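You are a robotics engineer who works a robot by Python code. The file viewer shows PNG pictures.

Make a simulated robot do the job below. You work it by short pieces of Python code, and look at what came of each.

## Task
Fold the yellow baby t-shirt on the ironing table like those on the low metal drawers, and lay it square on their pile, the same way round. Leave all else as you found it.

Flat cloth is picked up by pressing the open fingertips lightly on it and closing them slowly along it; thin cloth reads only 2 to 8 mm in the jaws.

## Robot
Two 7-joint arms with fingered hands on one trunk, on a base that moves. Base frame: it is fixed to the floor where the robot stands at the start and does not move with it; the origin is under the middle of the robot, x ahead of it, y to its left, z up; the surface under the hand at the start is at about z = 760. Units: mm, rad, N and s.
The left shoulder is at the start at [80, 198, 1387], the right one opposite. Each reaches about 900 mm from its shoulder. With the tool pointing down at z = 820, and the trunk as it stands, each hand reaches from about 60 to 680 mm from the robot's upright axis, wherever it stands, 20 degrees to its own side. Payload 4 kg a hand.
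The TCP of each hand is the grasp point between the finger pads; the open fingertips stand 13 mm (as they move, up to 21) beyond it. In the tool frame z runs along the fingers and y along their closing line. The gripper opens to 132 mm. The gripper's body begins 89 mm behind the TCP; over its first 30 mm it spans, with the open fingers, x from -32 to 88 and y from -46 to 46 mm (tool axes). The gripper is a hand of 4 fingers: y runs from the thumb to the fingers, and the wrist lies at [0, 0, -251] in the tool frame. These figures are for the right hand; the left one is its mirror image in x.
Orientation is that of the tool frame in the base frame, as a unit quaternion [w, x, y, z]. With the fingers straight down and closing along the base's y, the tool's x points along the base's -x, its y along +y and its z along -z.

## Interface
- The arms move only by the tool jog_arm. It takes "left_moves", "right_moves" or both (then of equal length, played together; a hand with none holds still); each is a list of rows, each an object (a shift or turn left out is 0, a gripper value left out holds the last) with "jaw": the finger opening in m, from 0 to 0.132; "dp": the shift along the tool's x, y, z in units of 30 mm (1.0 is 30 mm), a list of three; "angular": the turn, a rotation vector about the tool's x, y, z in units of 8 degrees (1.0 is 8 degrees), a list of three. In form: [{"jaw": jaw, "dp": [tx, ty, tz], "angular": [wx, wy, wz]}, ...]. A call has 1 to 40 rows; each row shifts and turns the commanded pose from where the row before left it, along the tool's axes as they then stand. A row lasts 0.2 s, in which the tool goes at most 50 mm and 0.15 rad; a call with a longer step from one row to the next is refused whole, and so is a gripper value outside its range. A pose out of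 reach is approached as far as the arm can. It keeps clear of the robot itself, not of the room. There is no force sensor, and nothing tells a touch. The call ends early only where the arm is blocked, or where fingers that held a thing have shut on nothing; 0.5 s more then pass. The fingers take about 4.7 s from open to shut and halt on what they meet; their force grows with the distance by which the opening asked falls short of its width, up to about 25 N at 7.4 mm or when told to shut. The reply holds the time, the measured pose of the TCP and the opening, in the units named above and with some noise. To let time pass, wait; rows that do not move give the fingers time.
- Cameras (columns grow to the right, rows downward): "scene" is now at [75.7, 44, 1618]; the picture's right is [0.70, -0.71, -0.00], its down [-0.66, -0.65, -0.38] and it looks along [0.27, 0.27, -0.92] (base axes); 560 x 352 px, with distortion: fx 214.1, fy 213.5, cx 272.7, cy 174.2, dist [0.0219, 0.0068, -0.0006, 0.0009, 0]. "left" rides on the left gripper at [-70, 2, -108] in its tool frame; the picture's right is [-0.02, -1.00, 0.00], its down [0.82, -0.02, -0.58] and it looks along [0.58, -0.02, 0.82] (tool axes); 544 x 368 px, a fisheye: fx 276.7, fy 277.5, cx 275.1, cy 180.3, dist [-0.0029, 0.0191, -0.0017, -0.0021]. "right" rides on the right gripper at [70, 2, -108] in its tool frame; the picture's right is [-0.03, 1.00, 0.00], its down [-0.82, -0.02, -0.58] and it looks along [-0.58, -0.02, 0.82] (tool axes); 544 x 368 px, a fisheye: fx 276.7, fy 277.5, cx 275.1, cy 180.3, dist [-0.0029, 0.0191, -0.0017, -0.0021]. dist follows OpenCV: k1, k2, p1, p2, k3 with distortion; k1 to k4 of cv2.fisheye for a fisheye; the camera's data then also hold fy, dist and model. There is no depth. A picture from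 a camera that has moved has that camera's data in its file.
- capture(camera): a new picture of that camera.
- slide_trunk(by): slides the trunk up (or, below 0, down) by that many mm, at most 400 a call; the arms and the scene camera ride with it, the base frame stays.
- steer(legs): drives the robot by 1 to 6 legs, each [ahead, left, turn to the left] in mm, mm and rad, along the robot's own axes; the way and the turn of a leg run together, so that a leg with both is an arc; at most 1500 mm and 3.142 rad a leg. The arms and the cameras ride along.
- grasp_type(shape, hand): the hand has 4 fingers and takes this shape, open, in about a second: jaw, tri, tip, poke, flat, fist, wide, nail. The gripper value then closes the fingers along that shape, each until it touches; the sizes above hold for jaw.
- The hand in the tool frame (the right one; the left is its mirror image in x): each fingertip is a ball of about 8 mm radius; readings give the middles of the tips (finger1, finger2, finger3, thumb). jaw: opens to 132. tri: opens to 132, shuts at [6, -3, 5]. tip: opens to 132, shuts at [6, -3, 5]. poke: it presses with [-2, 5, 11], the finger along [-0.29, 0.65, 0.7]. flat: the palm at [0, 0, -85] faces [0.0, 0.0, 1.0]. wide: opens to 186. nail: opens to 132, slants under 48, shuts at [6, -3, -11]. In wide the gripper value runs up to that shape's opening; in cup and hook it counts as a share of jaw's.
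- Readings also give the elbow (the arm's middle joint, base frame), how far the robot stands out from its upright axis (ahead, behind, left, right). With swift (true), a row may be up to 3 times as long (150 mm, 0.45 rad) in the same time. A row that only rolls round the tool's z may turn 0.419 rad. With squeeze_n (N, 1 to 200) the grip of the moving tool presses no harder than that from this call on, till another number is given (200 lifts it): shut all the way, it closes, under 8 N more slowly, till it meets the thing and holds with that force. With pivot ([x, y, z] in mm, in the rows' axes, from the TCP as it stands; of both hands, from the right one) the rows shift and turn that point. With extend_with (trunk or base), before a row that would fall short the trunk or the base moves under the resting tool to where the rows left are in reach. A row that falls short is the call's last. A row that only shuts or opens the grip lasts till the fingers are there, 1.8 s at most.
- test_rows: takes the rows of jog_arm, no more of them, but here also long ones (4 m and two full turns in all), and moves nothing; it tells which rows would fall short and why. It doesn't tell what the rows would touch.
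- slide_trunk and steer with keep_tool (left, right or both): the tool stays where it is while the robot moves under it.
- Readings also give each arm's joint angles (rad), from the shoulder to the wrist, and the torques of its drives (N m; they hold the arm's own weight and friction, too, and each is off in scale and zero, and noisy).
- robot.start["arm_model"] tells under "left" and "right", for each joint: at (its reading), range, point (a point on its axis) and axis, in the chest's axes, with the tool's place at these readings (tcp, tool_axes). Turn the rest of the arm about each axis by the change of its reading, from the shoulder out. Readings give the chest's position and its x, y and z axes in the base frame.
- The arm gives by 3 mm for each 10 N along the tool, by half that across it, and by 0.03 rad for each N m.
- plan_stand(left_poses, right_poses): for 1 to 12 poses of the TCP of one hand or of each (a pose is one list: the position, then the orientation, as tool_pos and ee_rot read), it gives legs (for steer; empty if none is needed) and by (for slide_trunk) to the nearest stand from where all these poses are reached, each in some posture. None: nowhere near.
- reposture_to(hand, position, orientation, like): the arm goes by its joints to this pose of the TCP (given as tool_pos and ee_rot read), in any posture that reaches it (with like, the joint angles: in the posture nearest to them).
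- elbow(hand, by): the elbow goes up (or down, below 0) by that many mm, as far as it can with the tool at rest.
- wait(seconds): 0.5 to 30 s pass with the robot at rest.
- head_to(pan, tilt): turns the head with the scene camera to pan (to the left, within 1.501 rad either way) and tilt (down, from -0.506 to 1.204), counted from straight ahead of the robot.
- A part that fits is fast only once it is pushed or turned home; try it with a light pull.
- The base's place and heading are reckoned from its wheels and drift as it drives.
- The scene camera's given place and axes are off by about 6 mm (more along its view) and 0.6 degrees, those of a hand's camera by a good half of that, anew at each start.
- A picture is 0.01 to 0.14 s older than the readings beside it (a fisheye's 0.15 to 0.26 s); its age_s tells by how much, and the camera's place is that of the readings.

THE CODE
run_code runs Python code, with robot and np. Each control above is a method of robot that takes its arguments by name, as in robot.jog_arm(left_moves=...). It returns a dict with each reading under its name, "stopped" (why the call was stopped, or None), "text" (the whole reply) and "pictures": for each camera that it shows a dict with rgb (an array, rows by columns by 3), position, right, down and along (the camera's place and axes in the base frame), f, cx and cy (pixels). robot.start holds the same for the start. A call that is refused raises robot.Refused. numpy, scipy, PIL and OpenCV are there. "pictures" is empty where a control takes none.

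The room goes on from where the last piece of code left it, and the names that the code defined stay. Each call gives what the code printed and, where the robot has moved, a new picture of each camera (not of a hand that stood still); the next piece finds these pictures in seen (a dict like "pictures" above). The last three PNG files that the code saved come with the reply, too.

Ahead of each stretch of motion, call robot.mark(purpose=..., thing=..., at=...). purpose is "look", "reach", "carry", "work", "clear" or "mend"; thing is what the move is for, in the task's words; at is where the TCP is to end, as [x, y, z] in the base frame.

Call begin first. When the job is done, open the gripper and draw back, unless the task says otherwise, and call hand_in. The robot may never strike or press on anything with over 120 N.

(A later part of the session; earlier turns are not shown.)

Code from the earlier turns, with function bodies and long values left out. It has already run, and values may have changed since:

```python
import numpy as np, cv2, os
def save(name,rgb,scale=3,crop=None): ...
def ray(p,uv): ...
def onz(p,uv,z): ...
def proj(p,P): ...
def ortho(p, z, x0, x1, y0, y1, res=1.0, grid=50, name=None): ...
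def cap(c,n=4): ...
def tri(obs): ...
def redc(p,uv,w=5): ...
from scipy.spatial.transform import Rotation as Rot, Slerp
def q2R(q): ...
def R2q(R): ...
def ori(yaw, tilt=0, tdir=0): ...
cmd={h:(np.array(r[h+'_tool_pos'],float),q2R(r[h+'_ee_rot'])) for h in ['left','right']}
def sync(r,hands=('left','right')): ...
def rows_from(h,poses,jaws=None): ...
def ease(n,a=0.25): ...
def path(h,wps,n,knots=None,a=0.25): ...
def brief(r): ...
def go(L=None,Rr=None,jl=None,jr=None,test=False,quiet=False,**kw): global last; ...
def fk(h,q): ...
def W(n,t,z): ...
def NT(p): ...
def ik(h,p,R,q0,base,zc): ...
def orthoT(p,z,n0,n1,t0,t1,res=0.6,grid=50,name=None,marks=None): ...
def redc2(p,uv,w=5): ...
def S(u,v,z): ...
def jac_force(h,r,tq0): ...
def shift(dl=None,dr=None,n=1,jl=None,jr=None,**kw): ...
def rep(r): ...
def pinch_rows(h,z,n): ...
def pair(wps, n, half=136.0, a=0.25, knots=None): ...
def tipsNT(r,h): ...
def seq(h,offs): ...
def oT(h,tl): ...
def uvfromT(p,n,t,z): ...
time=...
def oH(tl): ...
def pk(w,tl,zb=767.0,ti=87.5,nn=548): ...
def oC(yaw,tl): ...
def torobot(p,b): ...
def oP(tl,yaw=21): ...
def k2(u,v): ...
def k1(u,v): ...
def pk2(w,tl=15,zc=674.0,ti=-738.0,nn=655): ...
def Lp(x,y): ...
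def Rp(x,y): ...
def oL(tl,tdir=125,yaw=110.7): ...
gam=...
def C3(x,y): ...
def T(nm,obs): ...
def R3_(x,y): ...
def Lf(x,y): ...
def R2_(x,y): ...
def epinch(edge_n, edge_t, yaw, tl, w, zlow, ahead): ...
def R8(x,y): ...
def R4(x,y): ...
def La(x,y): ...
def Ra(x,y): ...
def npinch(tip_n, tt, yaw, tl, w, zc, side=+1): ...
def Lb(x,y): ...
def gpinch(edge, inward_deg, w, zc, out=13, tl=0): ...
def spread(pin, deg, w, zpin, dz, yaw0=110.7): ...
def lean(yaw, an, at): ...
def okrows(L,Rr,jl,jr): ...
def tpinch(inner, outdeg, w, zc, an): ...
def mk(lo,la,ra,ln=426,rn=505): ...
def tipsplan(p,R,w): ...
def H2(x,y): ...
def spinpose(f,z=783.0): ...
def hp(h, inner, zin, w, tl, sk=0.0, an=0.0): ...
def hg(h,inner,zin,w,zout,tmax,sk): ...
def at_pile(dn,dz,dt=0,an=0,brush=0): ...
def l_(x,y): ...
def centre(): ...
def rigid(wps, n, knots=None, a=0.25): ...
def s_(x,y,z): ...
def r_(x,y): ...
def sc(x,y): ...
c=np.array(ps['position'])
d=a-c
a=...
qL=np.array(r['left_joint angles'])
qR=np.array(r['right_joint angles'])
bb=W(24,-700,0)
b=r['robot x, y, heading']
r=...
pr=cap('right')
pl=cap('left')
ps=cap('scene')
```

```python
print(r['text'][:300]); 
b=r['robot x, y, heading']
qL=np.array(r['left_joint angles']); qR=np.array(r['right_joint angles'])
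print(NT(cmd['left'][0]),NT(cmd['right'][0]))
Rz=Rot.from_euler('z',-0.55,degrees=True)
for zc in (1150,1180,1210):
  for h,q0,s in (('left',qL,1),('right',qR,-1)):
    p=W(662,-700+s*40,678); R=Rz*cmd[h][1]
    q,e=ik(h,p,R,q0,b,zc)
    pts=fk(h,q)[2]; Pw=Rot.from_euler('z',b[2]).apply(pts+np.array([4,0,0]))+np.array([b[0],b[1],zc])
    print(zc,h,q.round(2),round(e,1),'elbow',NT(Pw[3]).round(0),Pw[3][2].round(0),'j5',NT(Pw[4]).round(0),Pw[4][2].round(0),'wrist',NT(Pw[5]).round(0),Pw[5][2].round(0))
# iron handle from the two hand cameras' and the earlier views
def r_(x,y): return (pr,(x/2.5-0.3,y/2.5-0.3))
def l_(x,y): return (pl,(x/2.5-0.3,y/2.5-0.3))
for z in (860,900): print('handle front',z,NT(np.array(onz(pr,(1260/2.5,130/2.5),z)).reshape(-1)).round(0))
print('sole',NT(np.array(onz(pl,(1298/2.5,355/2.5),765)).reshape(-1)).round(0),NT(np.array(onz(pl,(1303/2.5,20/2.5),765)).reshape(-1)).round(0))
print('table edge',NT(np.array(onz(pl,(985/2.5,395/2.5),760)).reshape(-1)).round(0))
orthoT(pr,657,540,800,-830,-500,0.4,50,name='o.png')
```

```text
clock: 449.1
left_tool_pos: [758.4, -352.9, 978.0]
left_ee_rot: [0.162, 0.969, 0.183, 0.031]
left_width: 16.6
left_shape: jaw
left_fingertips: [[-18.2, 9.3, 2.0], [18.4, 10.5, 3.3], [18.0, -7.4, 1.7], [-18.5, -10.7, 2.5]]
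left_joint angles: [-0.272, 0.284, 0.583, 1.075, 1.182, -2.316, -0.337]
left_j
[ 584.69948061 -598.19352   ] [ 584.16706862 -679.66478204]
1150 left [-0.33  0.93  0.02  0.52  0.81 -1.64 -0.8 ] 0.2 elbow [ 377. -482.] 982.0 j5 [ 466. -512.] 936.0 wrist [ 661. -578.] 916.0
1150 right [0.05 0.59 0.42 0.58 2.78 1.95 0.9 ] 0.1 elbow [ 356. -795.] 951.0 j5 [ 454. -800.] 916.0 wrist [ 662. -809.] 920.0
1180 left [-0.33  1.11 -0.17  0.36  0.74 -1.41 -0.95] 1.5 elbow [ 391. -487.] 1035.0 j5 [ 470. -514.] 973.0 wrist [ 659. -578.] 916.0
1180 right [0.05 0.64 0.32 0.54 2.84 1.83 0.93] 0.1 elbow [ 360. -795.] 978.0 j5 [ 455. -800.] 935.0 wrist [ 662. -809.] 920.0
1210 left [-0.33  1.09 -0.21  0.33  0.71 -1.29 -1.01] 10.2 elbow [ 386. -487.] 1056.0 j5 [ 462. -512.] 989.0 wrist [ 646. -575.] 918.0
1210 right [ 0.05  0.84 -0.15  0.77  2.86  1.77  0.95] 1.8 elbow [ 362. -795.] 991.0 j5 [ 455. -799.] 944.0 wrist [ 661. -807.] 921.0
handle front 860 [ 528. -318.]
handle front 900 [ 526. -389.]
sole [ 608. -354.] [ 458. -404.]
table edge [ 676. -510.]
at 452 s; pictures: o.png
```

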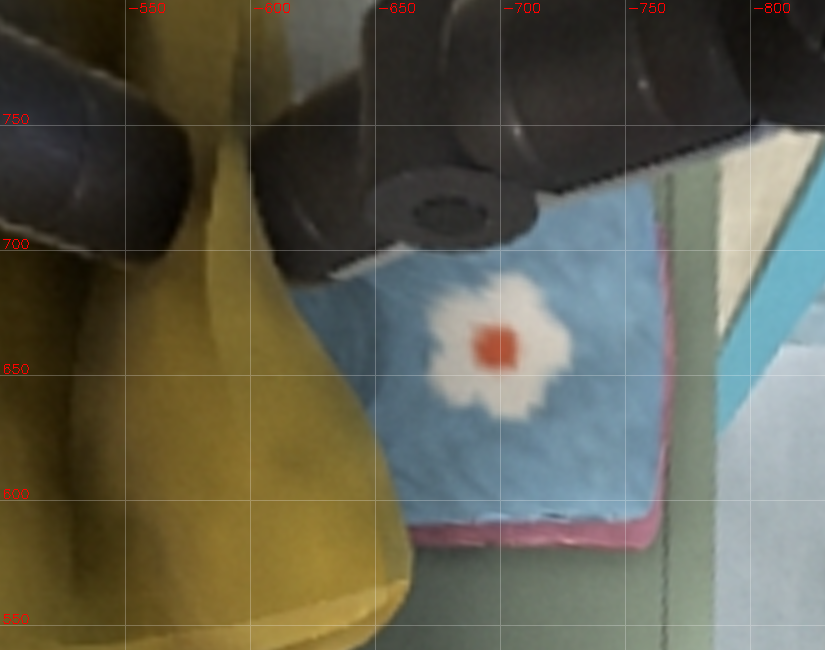

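```python
PL,PR=rigid([(W(620,-700,962),-0.4,0)],8)
print(okrows(PL,PR,None,None))
r=go(PL,PR,None,None)
e=NT(r['left_elbow']); print('elbow',e,r['left_elbow'][2],r['stands out'])
if not r['stopped'] and e[1]<-462:
    r=robot.slide_trunk(by=1142-r['chest position'][2]); last=r
    print(r['stopped']); sync(r); brief(r); print(NT(centre()),centre()[2],NT(r['left_elbow']),r['left_elbow'][2])
time.sleep(0.6)
pr=cap('right'); pl=cap('left'); ps=cap('scene')
save('r.png',pr['rgb'],2.5); save('l.png',gam(pl['rgb'],0.8),2.5); save('s.png',ps['rgb'],2.5)
```

```text
OK
t 455.9 stopped None base [225.5, -540.6, 0.367] chest [231.9, -536.2, 1382.0]
left [813.6, -397.4, 962.5] err [ 0.1 -0.   0.2] rot err [-0.     0.003 -0.002] w 16.6 q [-0.363, 0.553, 0.377, 0.871, 1.005, -2.063, -0.463] tq [-0.66, 16.81, 11.98, 7.33, 0.55, 0.27, -0.24]
right [840.9, -473.8, 962.5] err [-0.4  0.2  0.8] rot err [ 0.002 -0.001 -0.001] w 12.9 q [0.061, 0.267, 0.773, 0.778, 2.59, 2.297, 0.744] tq [-1.14, 14.93, 15.54, 3.66, 0.2, 0.41, 0.1]
elbow [ 331.09898413 -470.4024476 ] 1168.0 [660.0, 280.0, 280.0, 280.0]
None
t 459.3 stopped None base [225.5, -540.6, 0.367] chest [231.0, -536.4, 1142.8]
left [813.4, -397.8, 723.4] err [0. 0. 0.] rot err [0. 0. 0.] w 16.6 q [-0.363, 0.565, 0.353, 0.887, 1.007, -2.066, -0.459] tq [-0.54, 17.23, 11.78, 7.03, 0.46, 0.35, -0.27]
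right [840.2, -473.6, 723.3] err [0. 0. 0.] rot err [0. 0. 0.] w 12.9 q [0.061, 0.269, 0.773, 0.777, 2.592, 2.295, 0.745] tq [-1.05, 15.95, 15.16, 3.97, 0.35, 0.33, 0.11]
[ 619.41613526 -699.82596507] 723.3499999999999 [ 332.03442817 -470.75592244] 928.0
at 460 s; pictures: scene, right, left, r.png, l.png, s.png
```

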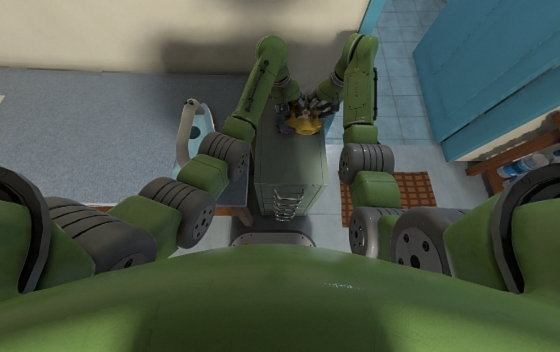

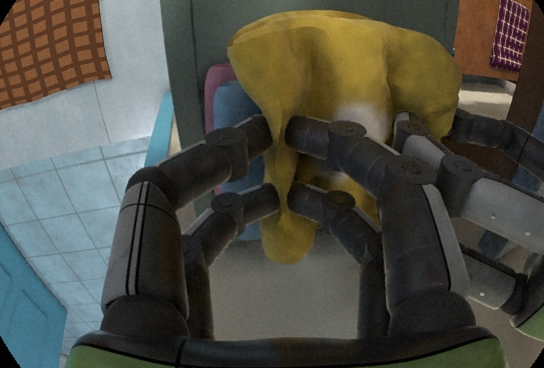

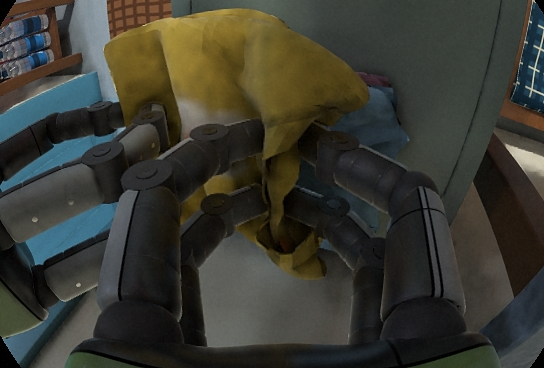

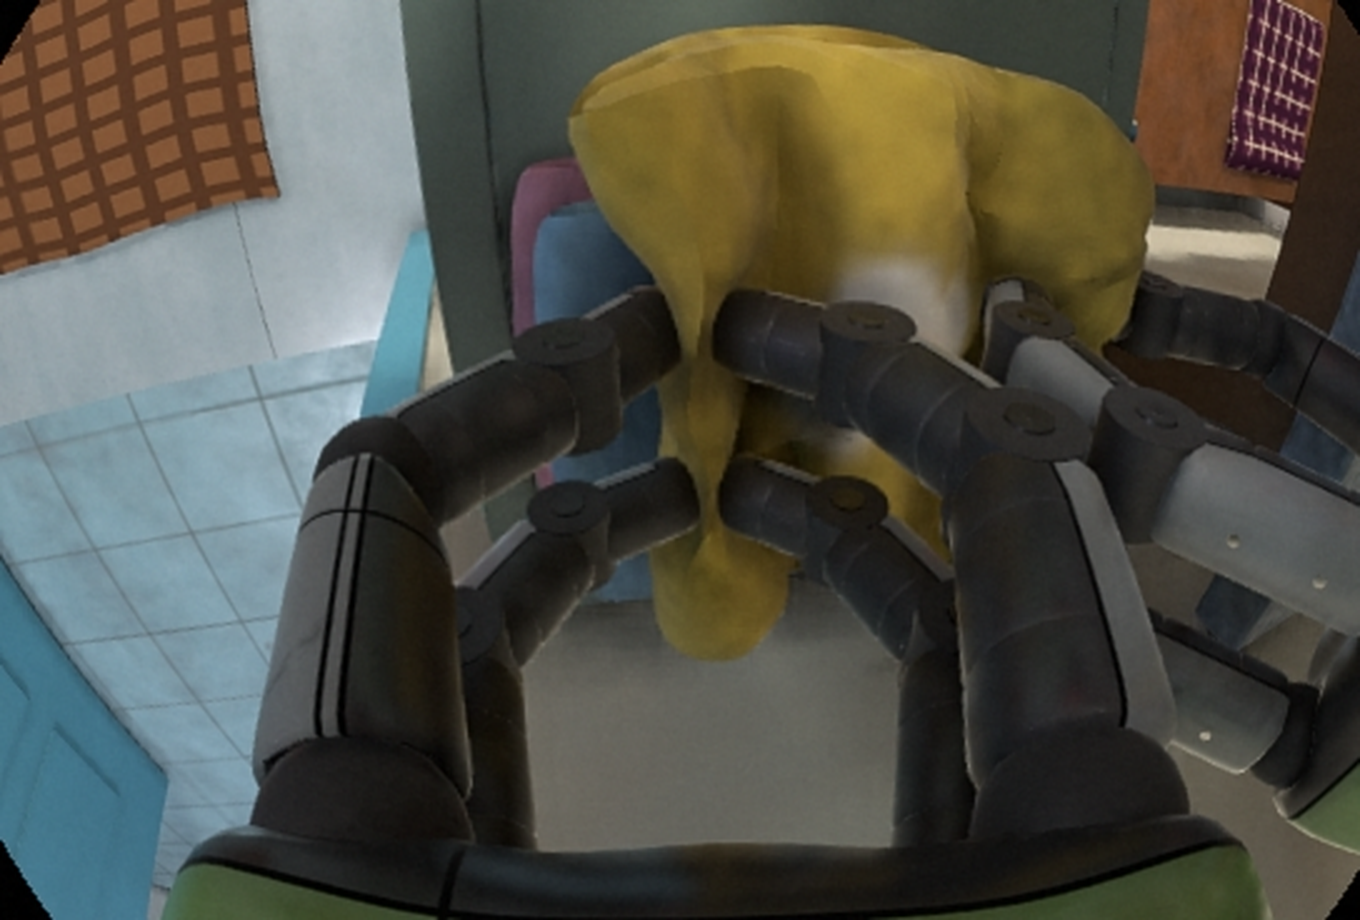

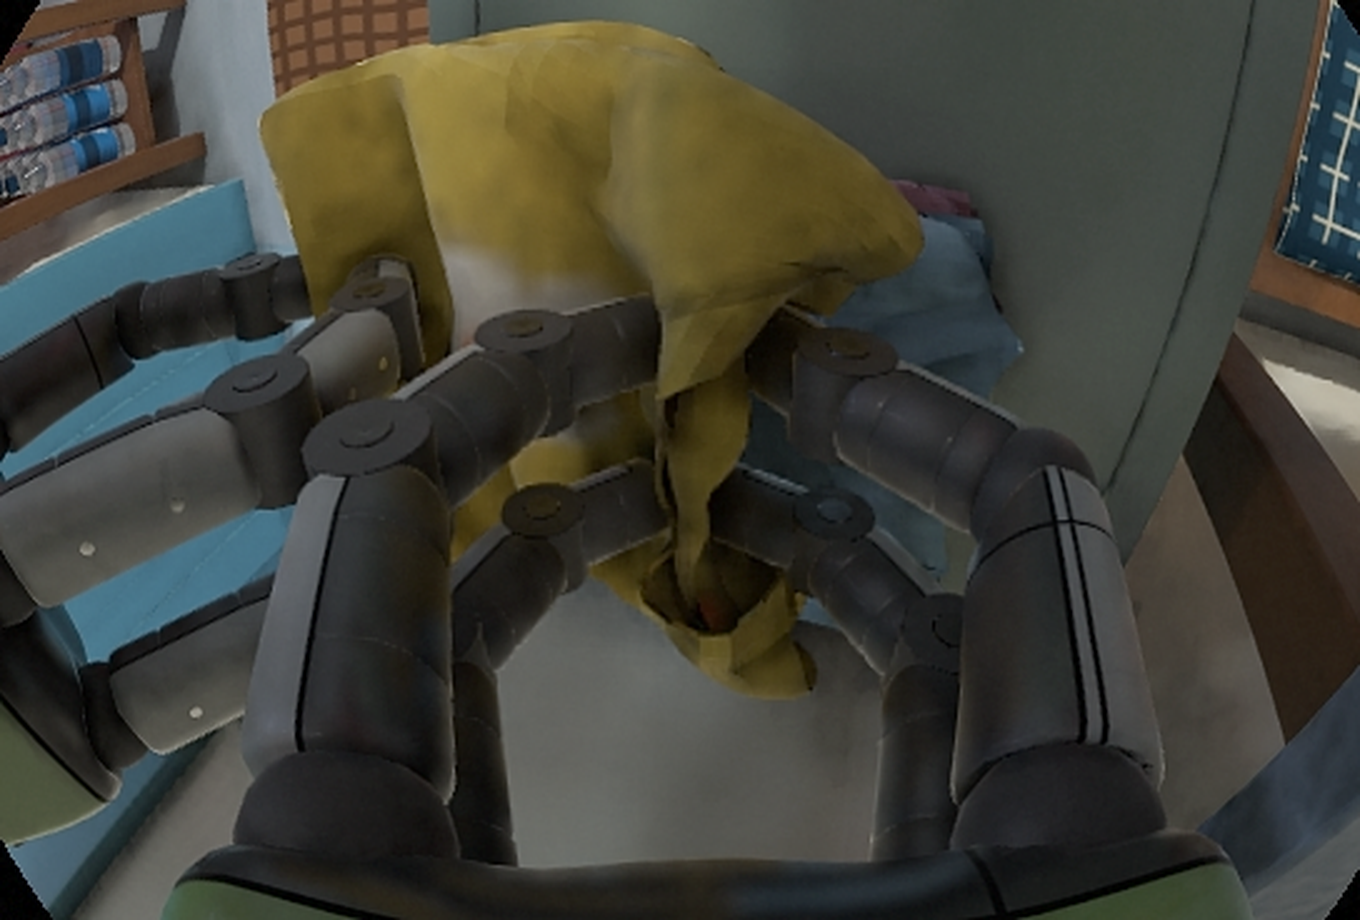

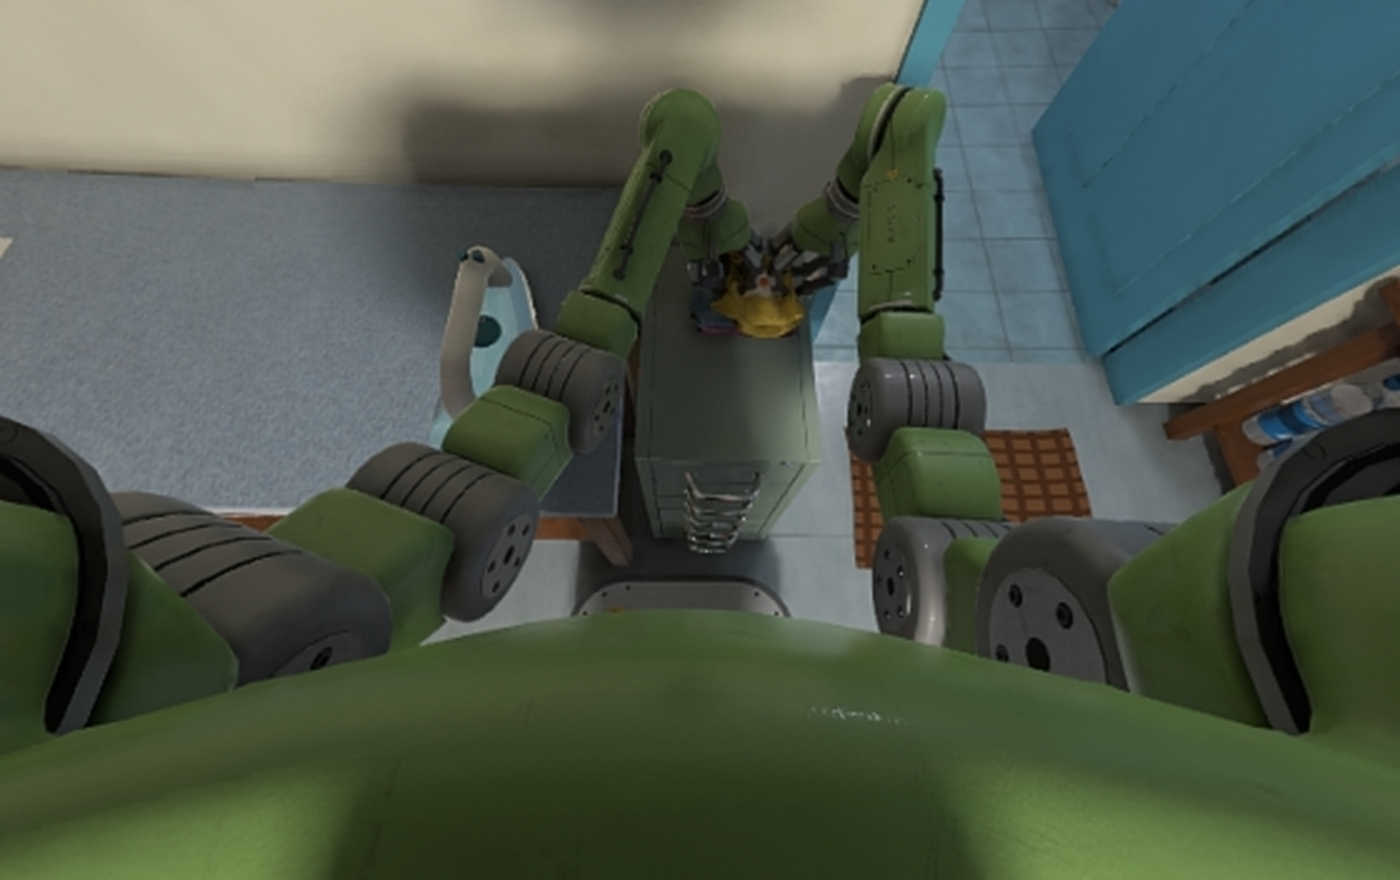

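```python
pr2=dict(pr); pr2['rgb']=gam(pr['rgb'],0.7); pl2=dict(pl); pl2['rgb']=gam(pl['rgb'],0.6)
orthoT(pr2,652,540,780,-820,-540,0.35,25,name='o.png')
orthoT(pl2,652,540,780,-820,-540,0.35,25,name='o2.png')
print(tipsNT(r,'left').round(1)); print(tipsNT(r,'right').round(1))
def r_(x,y): return (pr,(x/2.5-0.3,y/2.5-0.3))
def l_(x,y): return (pl,(x/2.5-0.3,y/2.5-0.3))
T('near fold corner',[r_(572,116),l_(261,122)])
T('near edge mid',[r_(800,25),l_(570,24)])
T('near shoulder',[r_(1150,190),l_(921,235)])
```

```text
[[ 602.1 -669.1  724.6]
 [ 638.7 -670.6  723.7]
 [ 638.2 -653.1  719.4]
 [ 601.7 -650.4  717.6]]
[[ 600.4 -731.6  724.2]
 [ 636.9 -732.2  723.5]
 [ 636.9 -747.2  719. ]
 [ 599.7 -749.   717.9]]
near fold corner [ 563. -758.] 725 [0.7, 0.7]
near edge mid [ 550. -704.] 682 [0.3, 0.3]
near shoulder [ 578. -625.] 718 [0.9, 0.9]
at 460 s; pictures: o.png, o2.png
```

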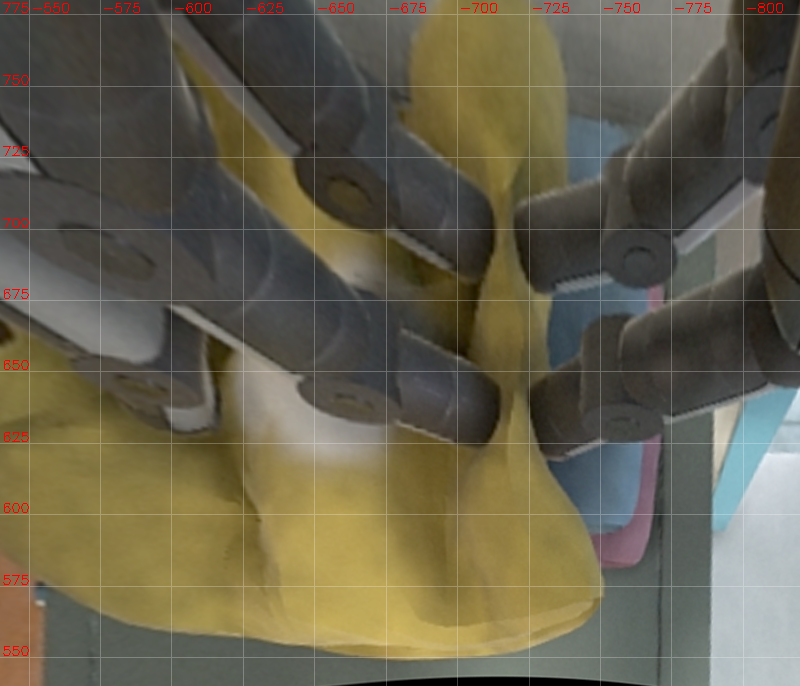

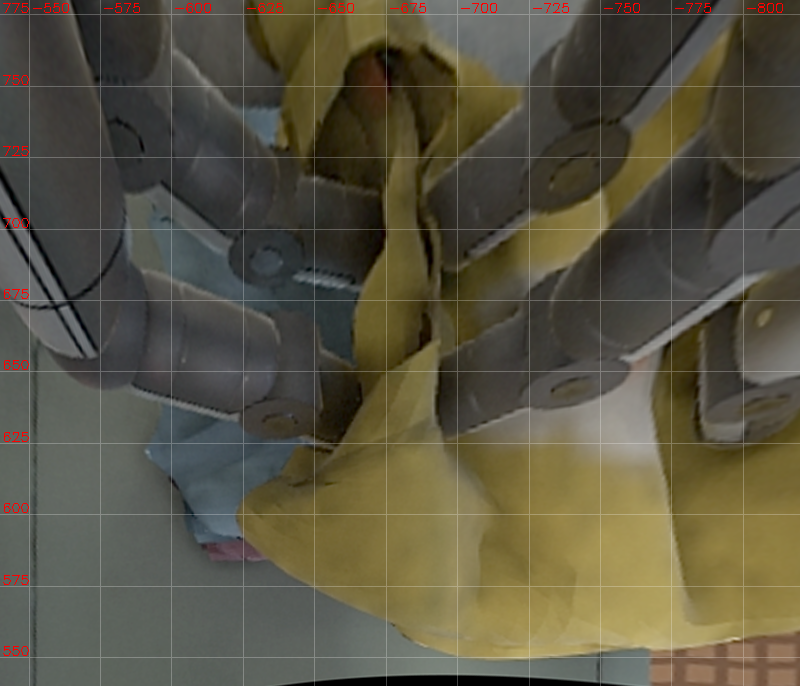

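```python
PL,PR=rigid([(W(660,-700.5,714),-0.3,0.5),(W(665,-700.5,700),-0.5,1.5),(W(665,-700.5,678),-0.5,2.5)],15,knots=[0,1.2,1.9,3.2])
go(PL,PR,None,None,test=True)
r=go(PL,PR,None,None)
print(tipsNT(r,'left').round(1)); print(tipsNT(r,'right').round(1)); print(r['stands out'])
time.sleep(0.6)
pr=cap('right'); pl=cap('left'); ps=cap('scene')
save('r.png',gam(pr['rgb'],0.8),2.5); save('l.png',gam(pl['rgb'],0.7),2.5); save('s.png',gam(ps['rgb'],0.7),8,crop=(250,70,370,160))
```

```text
left_moves 15 max step 10.1 max turn 0.002
right_moves 15 max step 10.0 max turn 0.002
every row is in reach
left fingertips at the last pose, as now bent (base frame): [[842.0, -393.0, 679.0], [876.0, -382.0, 678.0], [870.0, -366.0, 673.0], [834.0, -376.0, 672.0]]
right fingertips at the last pose, as now bent (base frame): [[864.0, -459.0, 677.0], [898.0, -446.0, 677.0], [903.0, -461.0, 673.0], [869.0, -475.0, 671.0]]
t 462.9 stopped None base [225.5, -540.6, 0.367] chest [230.3, -536.4, 1143.0]
left [857.2, -378.5, 679.6] err [1.4 1.3 1.5] rot err [ 0.004 -0.007 -0.   ] w 16.6 q [-0.332, 0.925, 0.028, 0.557, 0.824, -1.681, -0.778] tq [-0.89, 16.21, 9.47, 5.25, 0.33, 0.15, -0.25]
right [884.0, -460.2, 679.4] err [0.4 0.4 1.5] rot err [ 0.003 -0.005  0.002] w 12.9 q [0.063, 0.559, 0.45, 0.618, 2.763, 1.997, 0.873] tq [-0.99, 15.56, 12.75, 2.72, 0.22, 0.23, 0.08]
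[[ 649.8 -666.4  680.6]
 [ 686.4 -668.2  680. ]
 [ 686.1 -650.7  675.7]
 [ 649.7 -647.6  673.7]]
[[ 646.2 -734.4  680.2]
 [ 682.7 -735.3  679.7]
 [ 682.6 -750.2  675.2]
 [ 646.7 -750.8  674. ]]
[700.0, 280.0, 280.0, 290.0]
at 465 s; pictures: scene, right, left, r.png, l.png, s.png
```

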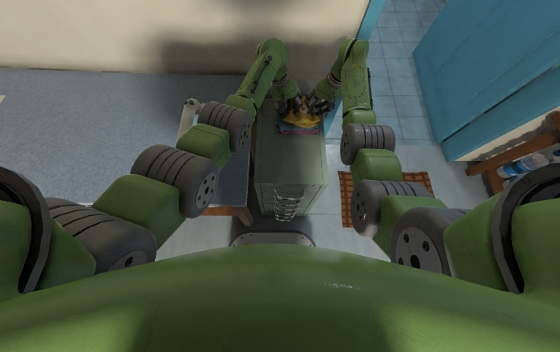

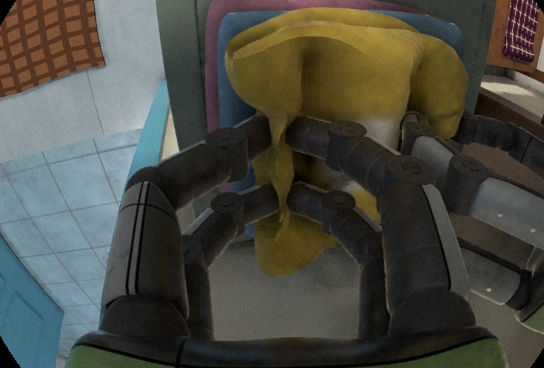

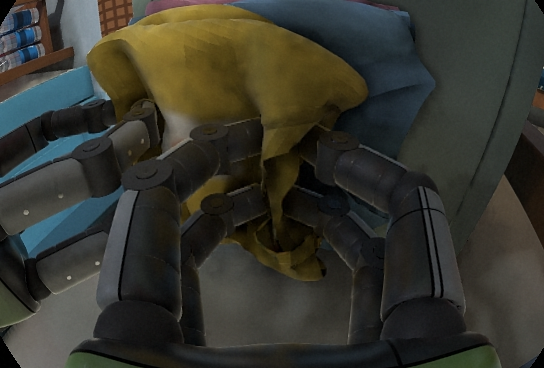

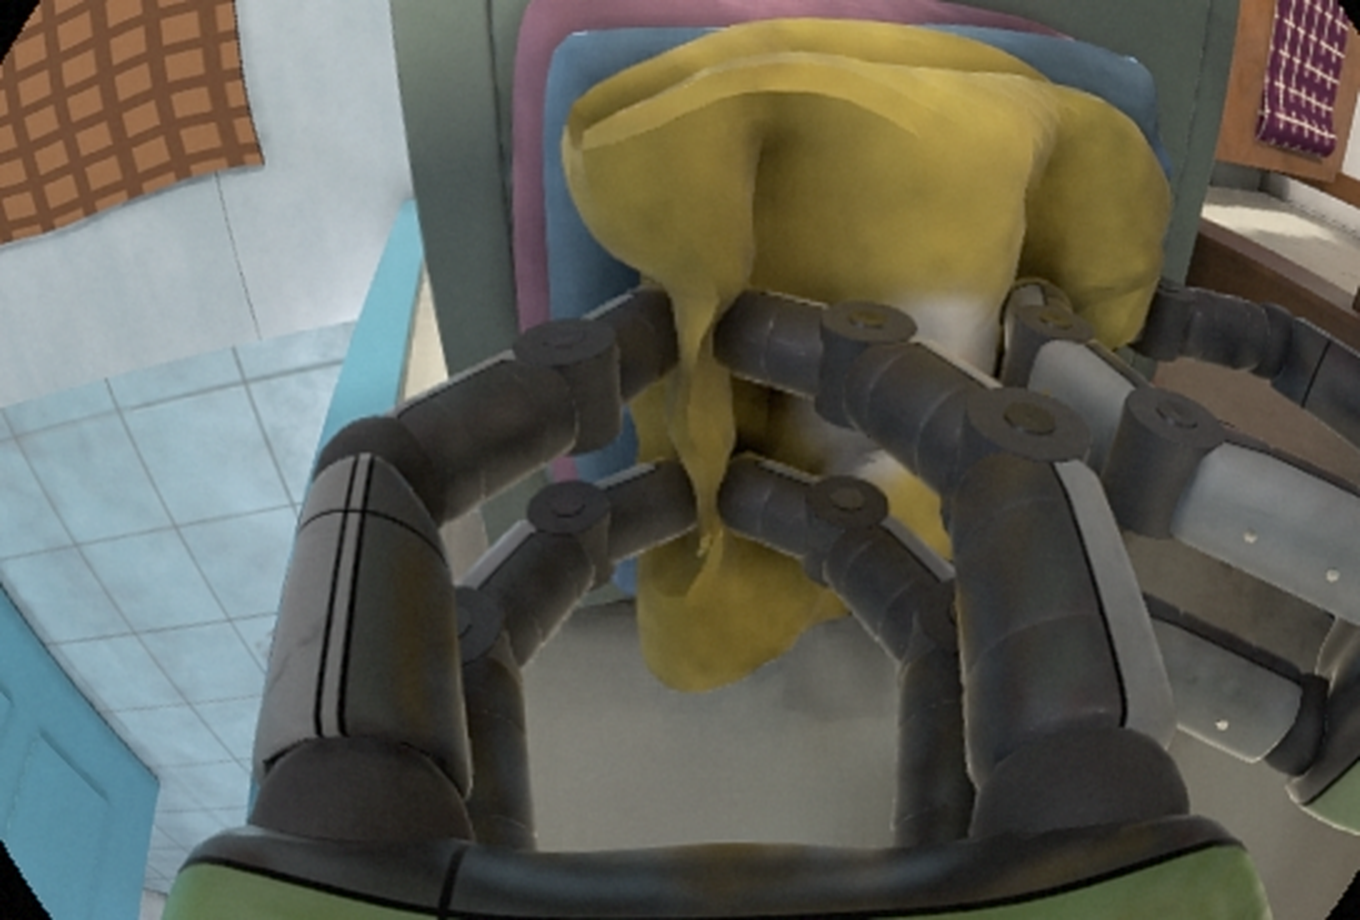

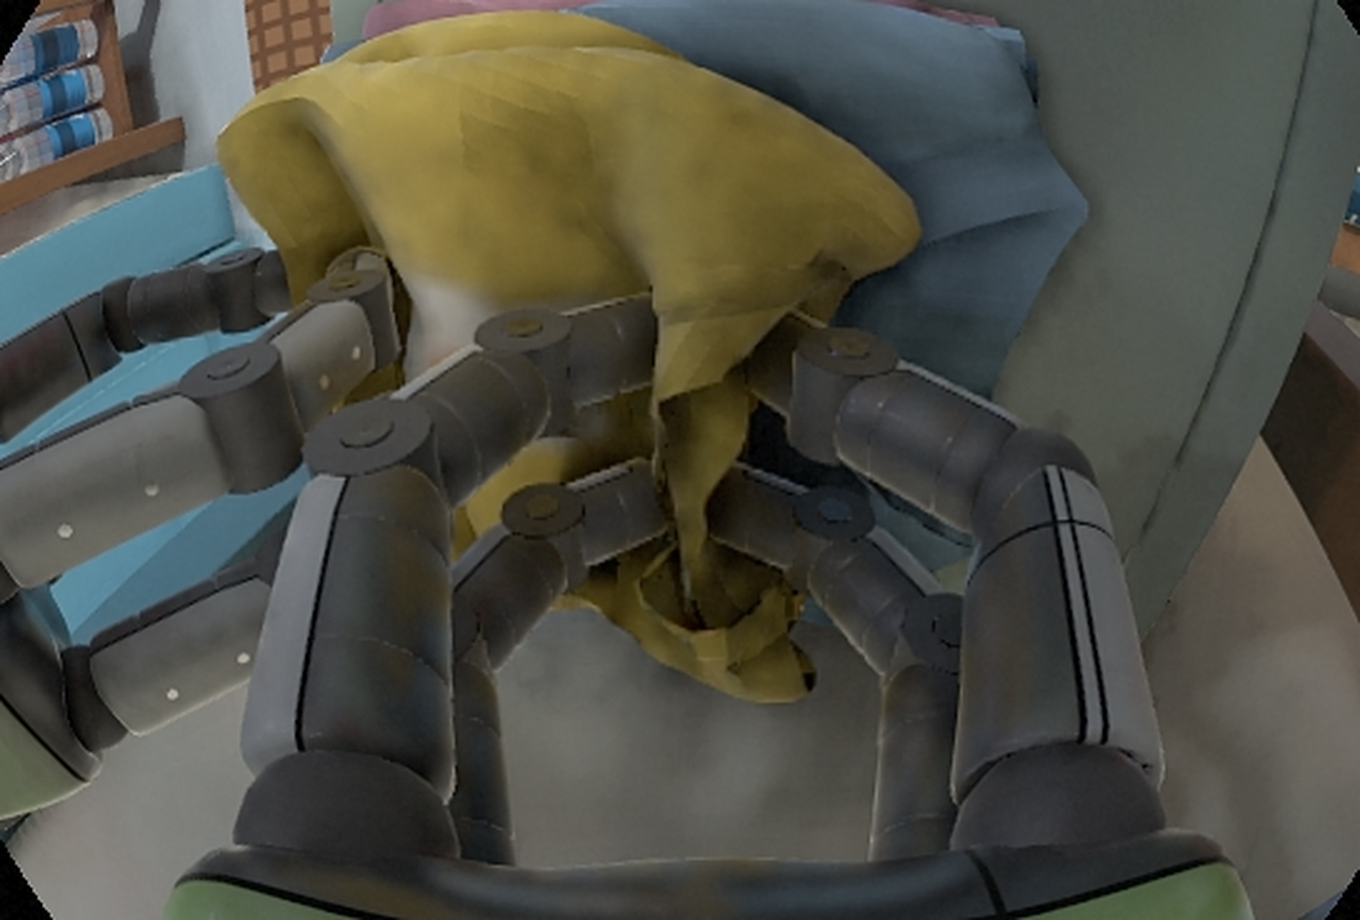

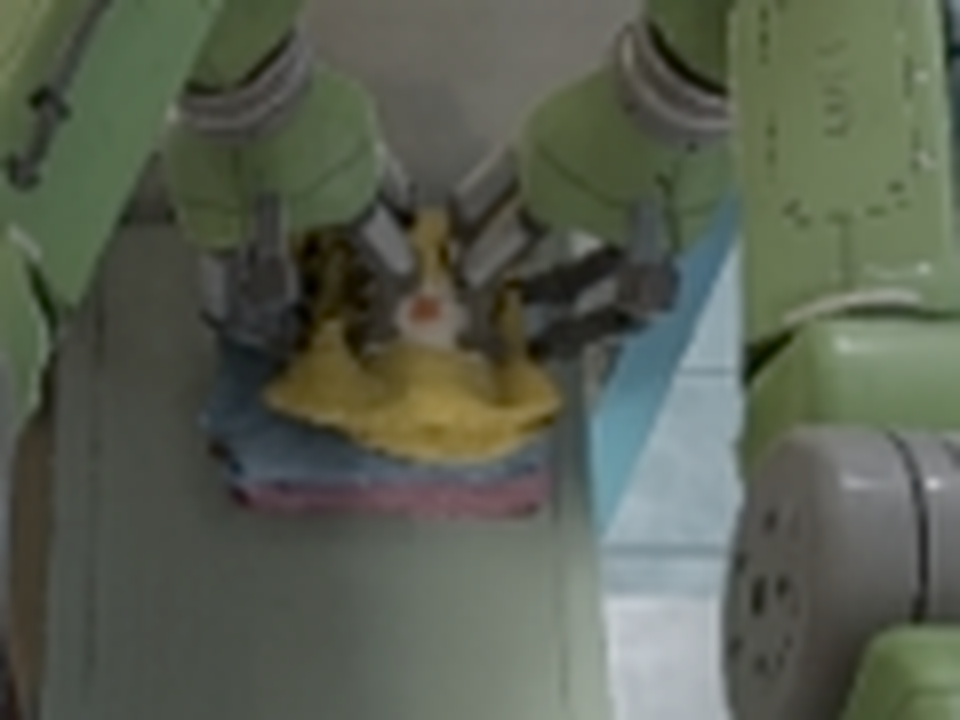

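```python
robot.mark(purpose='clear',thing='folded yellow baby t-shirt on the pile',at=[float(x) for x in W(665,-763,685)])
IL2=(666,-667.5); IR2=(664.5,-734.5); SK2=-0.8
WL=[8,14,19,24,29,34,39,44,49,54,59,62,62,62]; WR=[8,14,19,24,29,34,39,43,43,43,43,43,43,43]
zi=[679.5]*11+[681,683,685]
OL=[hg('left',IL2,z,w,z-8,19,SK2)[0] for w,z in zip(WL,zi)]; OR=[hg('right',IR2,z,w,z-7.5,16,SK2)[0] for w,z in zip(WR,zi)]
print((OL[0][0]-cmd['left'][0]).round(1),np.degrees((OL[0][1]*cmd['left'][1].inv()).as_rotvec()).round(1),(OR[0][0]-cmd['right'][0]).round(1),np.degrees((OR[0][1]*cmd['right'][1].inv()).as_rotvec()).round(1))
t=go(OL,OR,WL,WR,test=True)
if 'every row is in reach' in t['text']:
    r=go(OL,OR,WL,WR)
    print(tipsNT(r,'left').round(1)); print(tipsNT(r,'right').round(1))
    time.sleep(0.6)
    pr=cap('right'); pl=cap('left'); ps=cap('scene')
    save('r.png',gam(pr['rgb'],0.8),2.5); save('l.png',gam(pl['rgb'],0.7),2.5); save('s.png',gam(ps['rgb'],0.7),8,crop=(250,70,370,160))
```

```text
[-1.3  3.   2.1] [-0.  -0.1 -0.5] [ 2.1 -3.7  2.2] [-0.   0.1 -0.4]
left_moves 14 max step 3.9 max turn 0.062
right_moves 14 max step 4.8 max turn 0.037
every row is in reach
left fingertips at the last pose, as now bent (base frame): [[831.0, -366.0, 684.0], [866.0, -354.0, 684.0], [859.0, -337.0, 683.0], [824.0, -347.0, 682.0]]
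right fingertips at the last pose, as now bent (base frame): [[872.0, -478.0, 684.0], [906.0, -466.0, 684.0], [911.0, -481.0, 682.0], [878.0, -495.0, 681.0]]
t 469.3 stopped None base [225.5, -540.6, 0.367] chest [231.7, -536.3, 1142.8]
left [845.6, -350.7, 685.4] err [ 0.   1.3 -0.6] rot err [-0.001 -0.    -0.001] w 62.2 q [-0.372, 0.96, 0.054, 0.511, 0.656, -1.794, -0.667] tq [-0.28, 18.94, 12.06, 7.25, 0.3, -0.09, -0.21]
right [891.7, -479.3, 684.9] err [ 0.3  1.  -1.3] rot err [ 0.001 -0.004  0.001] w 42.2 q [0.031, 0.538, 0.501, 0.623, 2.588, 2.035, 0.887] tq [-0.63, 17.82, 15.34, 3.36, 0.12, 0.3, 0.06]
[[ 648.4 -667.4  683.7]
 [ 684.3 -666.8  684.6]
 [ 684.9 -589.4  677.1]
 [ 649.8 -588.2  676.7]]
[[ 647.5 -732.9  683.4]
 [ 682.5 -734.5  683.7]
 [ 681.6 -792.5  676.3]
 [ 646.1 -791.5  676.5]]
at 470 s; pictures: scene, right, left, r.png, l.png, s.png
```

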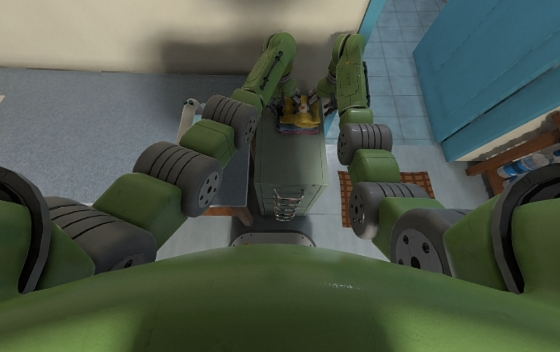

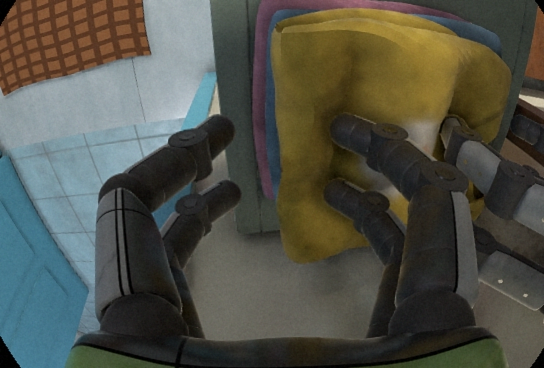

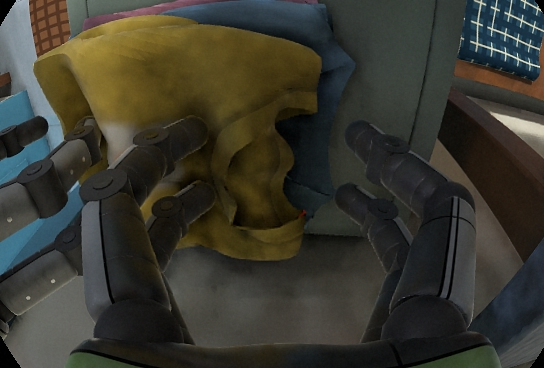

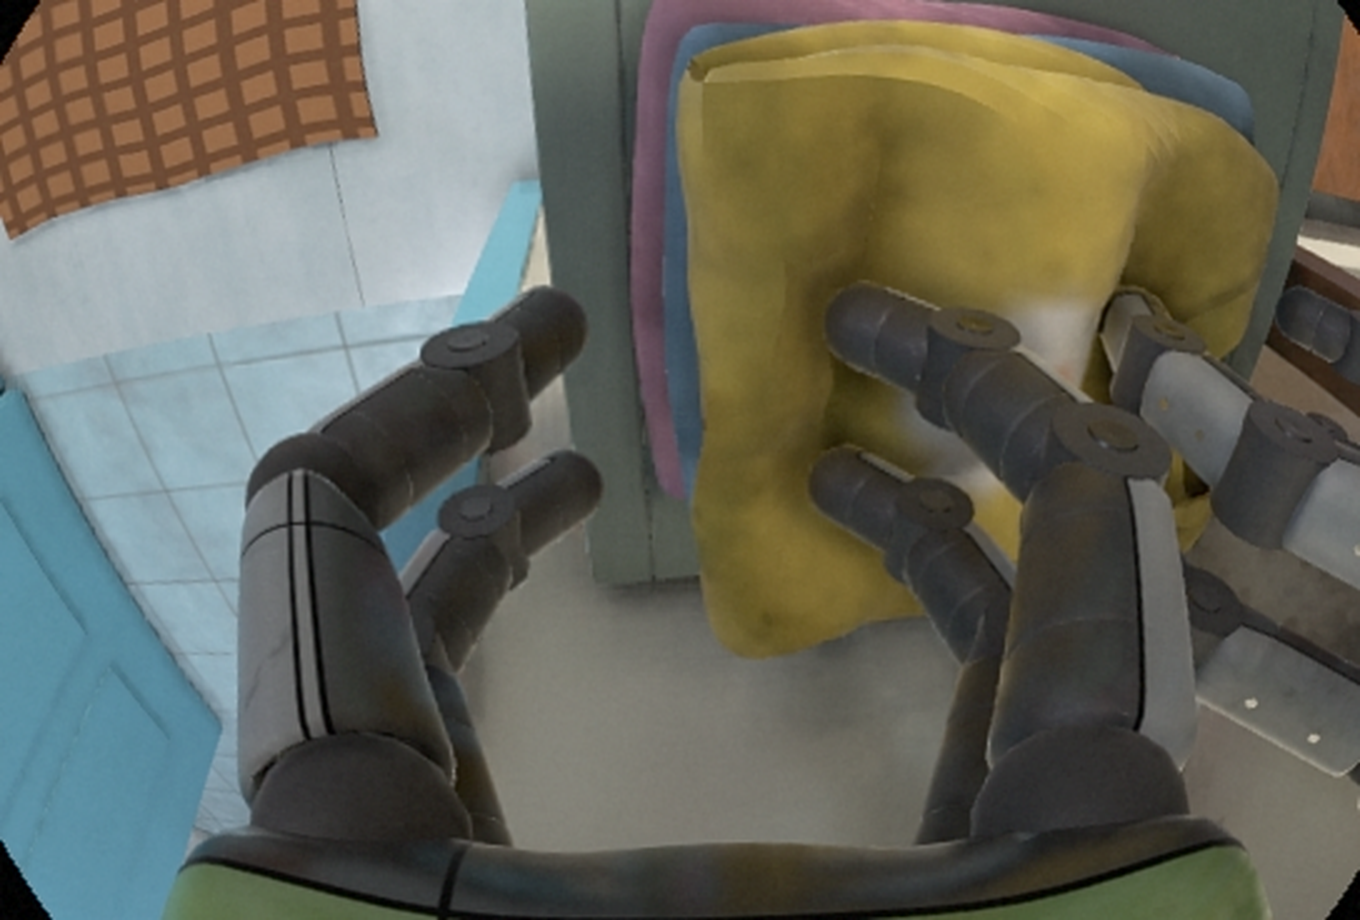

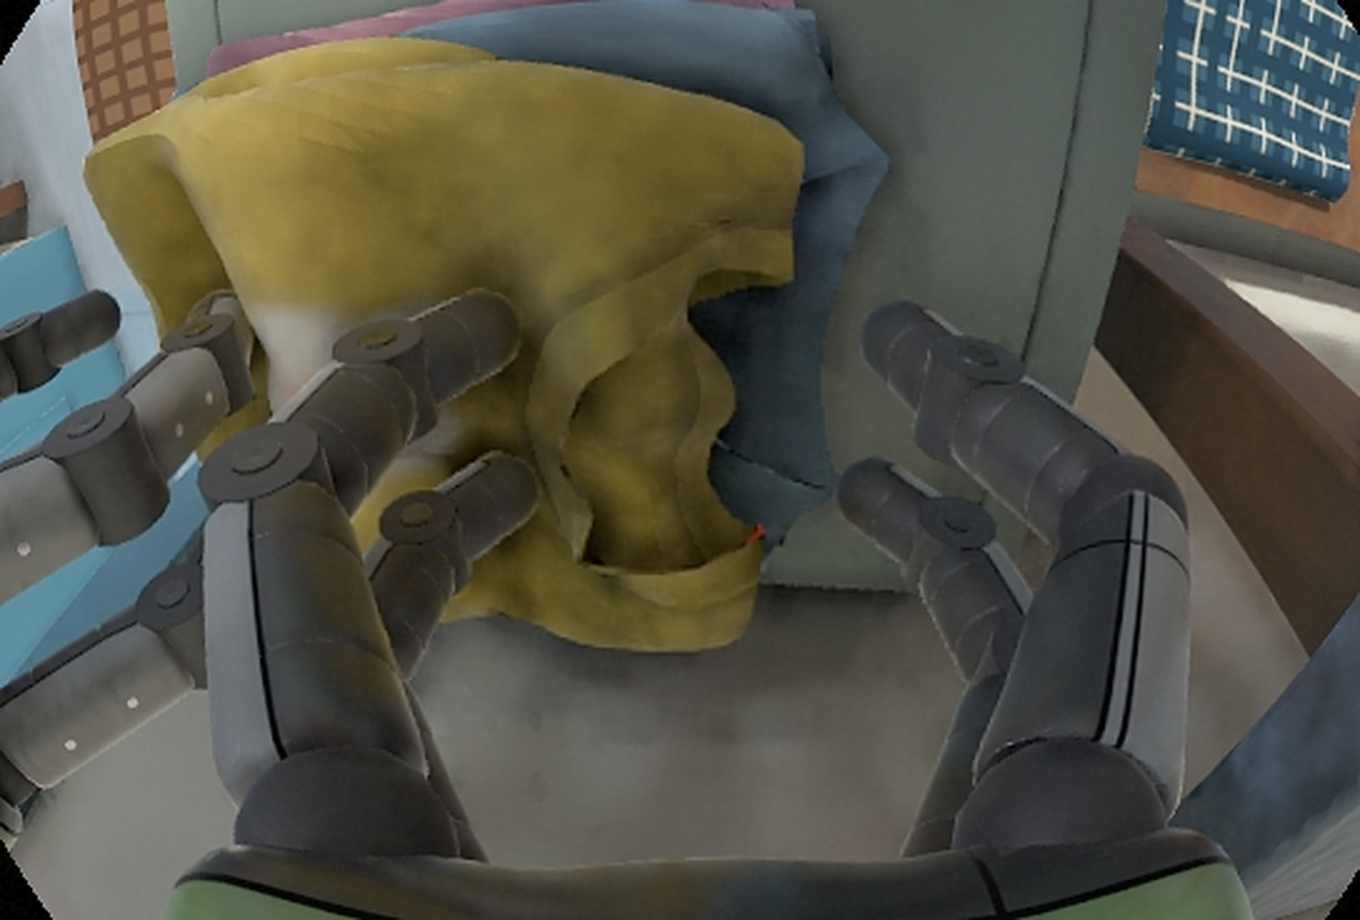

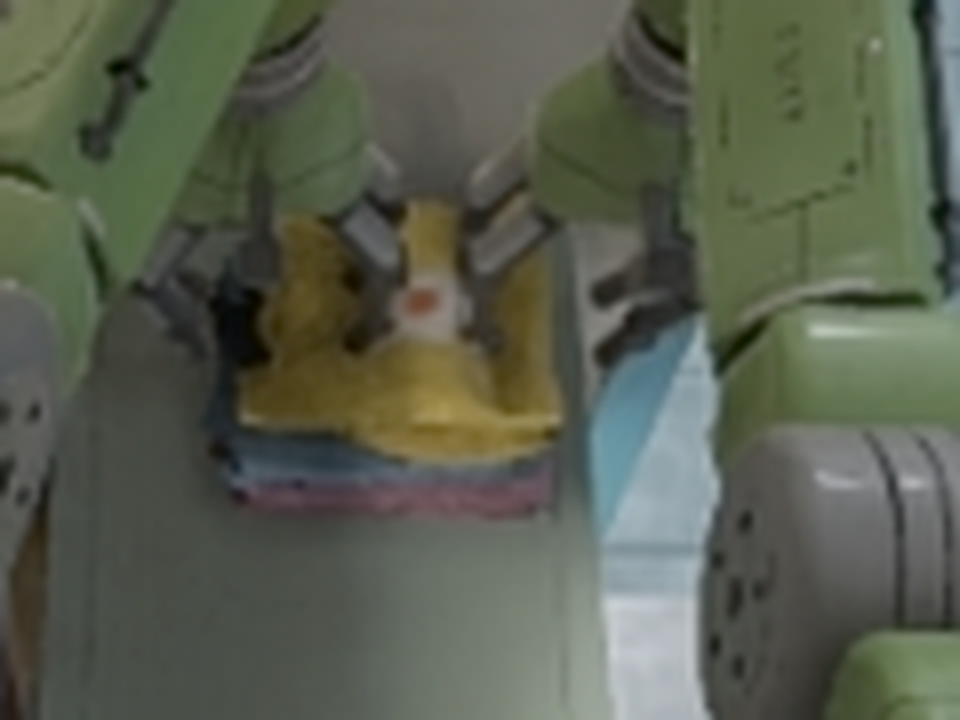

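```python
robot.mark(purpose='work',thing='smooth the collar of the yellow t-shirt on the pile',at=[float(x) for x in W(666,-590,685)])
N=16; s_e=ease(12,0.25)
SL=[];JL=[]
for i in range(N):
    if i<12:
        s=s_e[i]; ti=-667.5+s*58; z=684-5*s; w=max(20,62-4.2*(i+1)); tl=5.9*(1-s)
    else:
        k=i-11; ti=-609.5+1.0*k; z=679+[4,13,25,34][k-1]; w=20; tl=0
    SL.append(hp('left',(666,ti),z,w,tl,SK2)); JL.append(w)
JL=[j if (i==0 or j==JL[i-1] or abs(j-JL[i-1])>=3) else j for i,j in enumerate(JL)]
SR=[hg('right',IR2,z,43,z-7,16,SK2)[0] for z in [683,681]+[680.5]*(N-2)]
print(np.round(JL,1))
t=go(SL,SR,JL,None,test=True)
if 'every row is in reach' in t['text']:
    r=go(SL,SR,JL,None)
    print(tipsNT(r,'left').round(1)); print(tipsNT(r,'right').round(1))
    time.sleep(0.6)
    pr=cap('right'); pl=cap('left'); ps=cap('scene')
    save('r.png',gam(pr['rgb'],0.8),2.5); save('l.png',gam(pl['rgb'],0.7),2.5); save('s.png',gam(ps['rgb'],0.7),8,crop=(250,70,370,160))
```

```text
[57.8 53.6 49.4 45.2 41.  36.8 32.6 28.4 24.2 20.  20.  20.  20.  20.
 20.  20. ]
left_moves 16 max step 12.0 max turn 0.011
right_moves 16 max step 2.0 max turn 0.009
every row is in reach
left fingertips at the last pose, as now bent (base frame): [[827.0, -356.0, 712.0], [861.0, -344.0, 713.0], [834.0, -270.0, 713.0], [800.0, -282.0, 712.0]]
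right fingertips at the last pose, as now bent (base frame): [[864.0, -457.0, 679.0], [899.0, -446.0, 679.0], [919.0, -501.0, 672.0], [884.0, -513.0, 672.0]]
t 473.9 stopped None base [225.5, -540.6, 0.367] chest [231.6, -536.1, 1142.8]
left [830.0, -312.1, 717.7] err [-0.9  2.  -0.3] rot err [ 0.003 -0.004  0.004] w 20.7 q [-0.349, 0.822, 0.237, 0.607, 0.681, -2.04, -0.553] tq [-0.72, 19.11, 11.86, 6.94, 0.11, -0.03, -0.23]
right [891.4, -479.8, 681.3] err [-0.   0.5 -0.7] rot err [ 0.003 -0.002  0.001] w 41.4 q [0.03, 0.539, 0.494, 0.621, 2.588, 2.025, 0.894] tq [-0.77, 17.49, 15.25, 4.13, 0.04, 0.27, -0.04]
[[ 647.8 -602.8  712.5]
 [ 684.3 -603.5  712.9]
 [ 684.6 -567.3  713.2]
 [ 649.1 -567.1  712.3]]
[[ 646.9 -733.9  679. ]
 [ 682.6 -734.   679.4]
 [ 681.1 -792.9  672.8]
 [ 645.6 -791.9  673.1]]
at 474 s; pictures: scene, right, left, r.png, l.png, s.png
```

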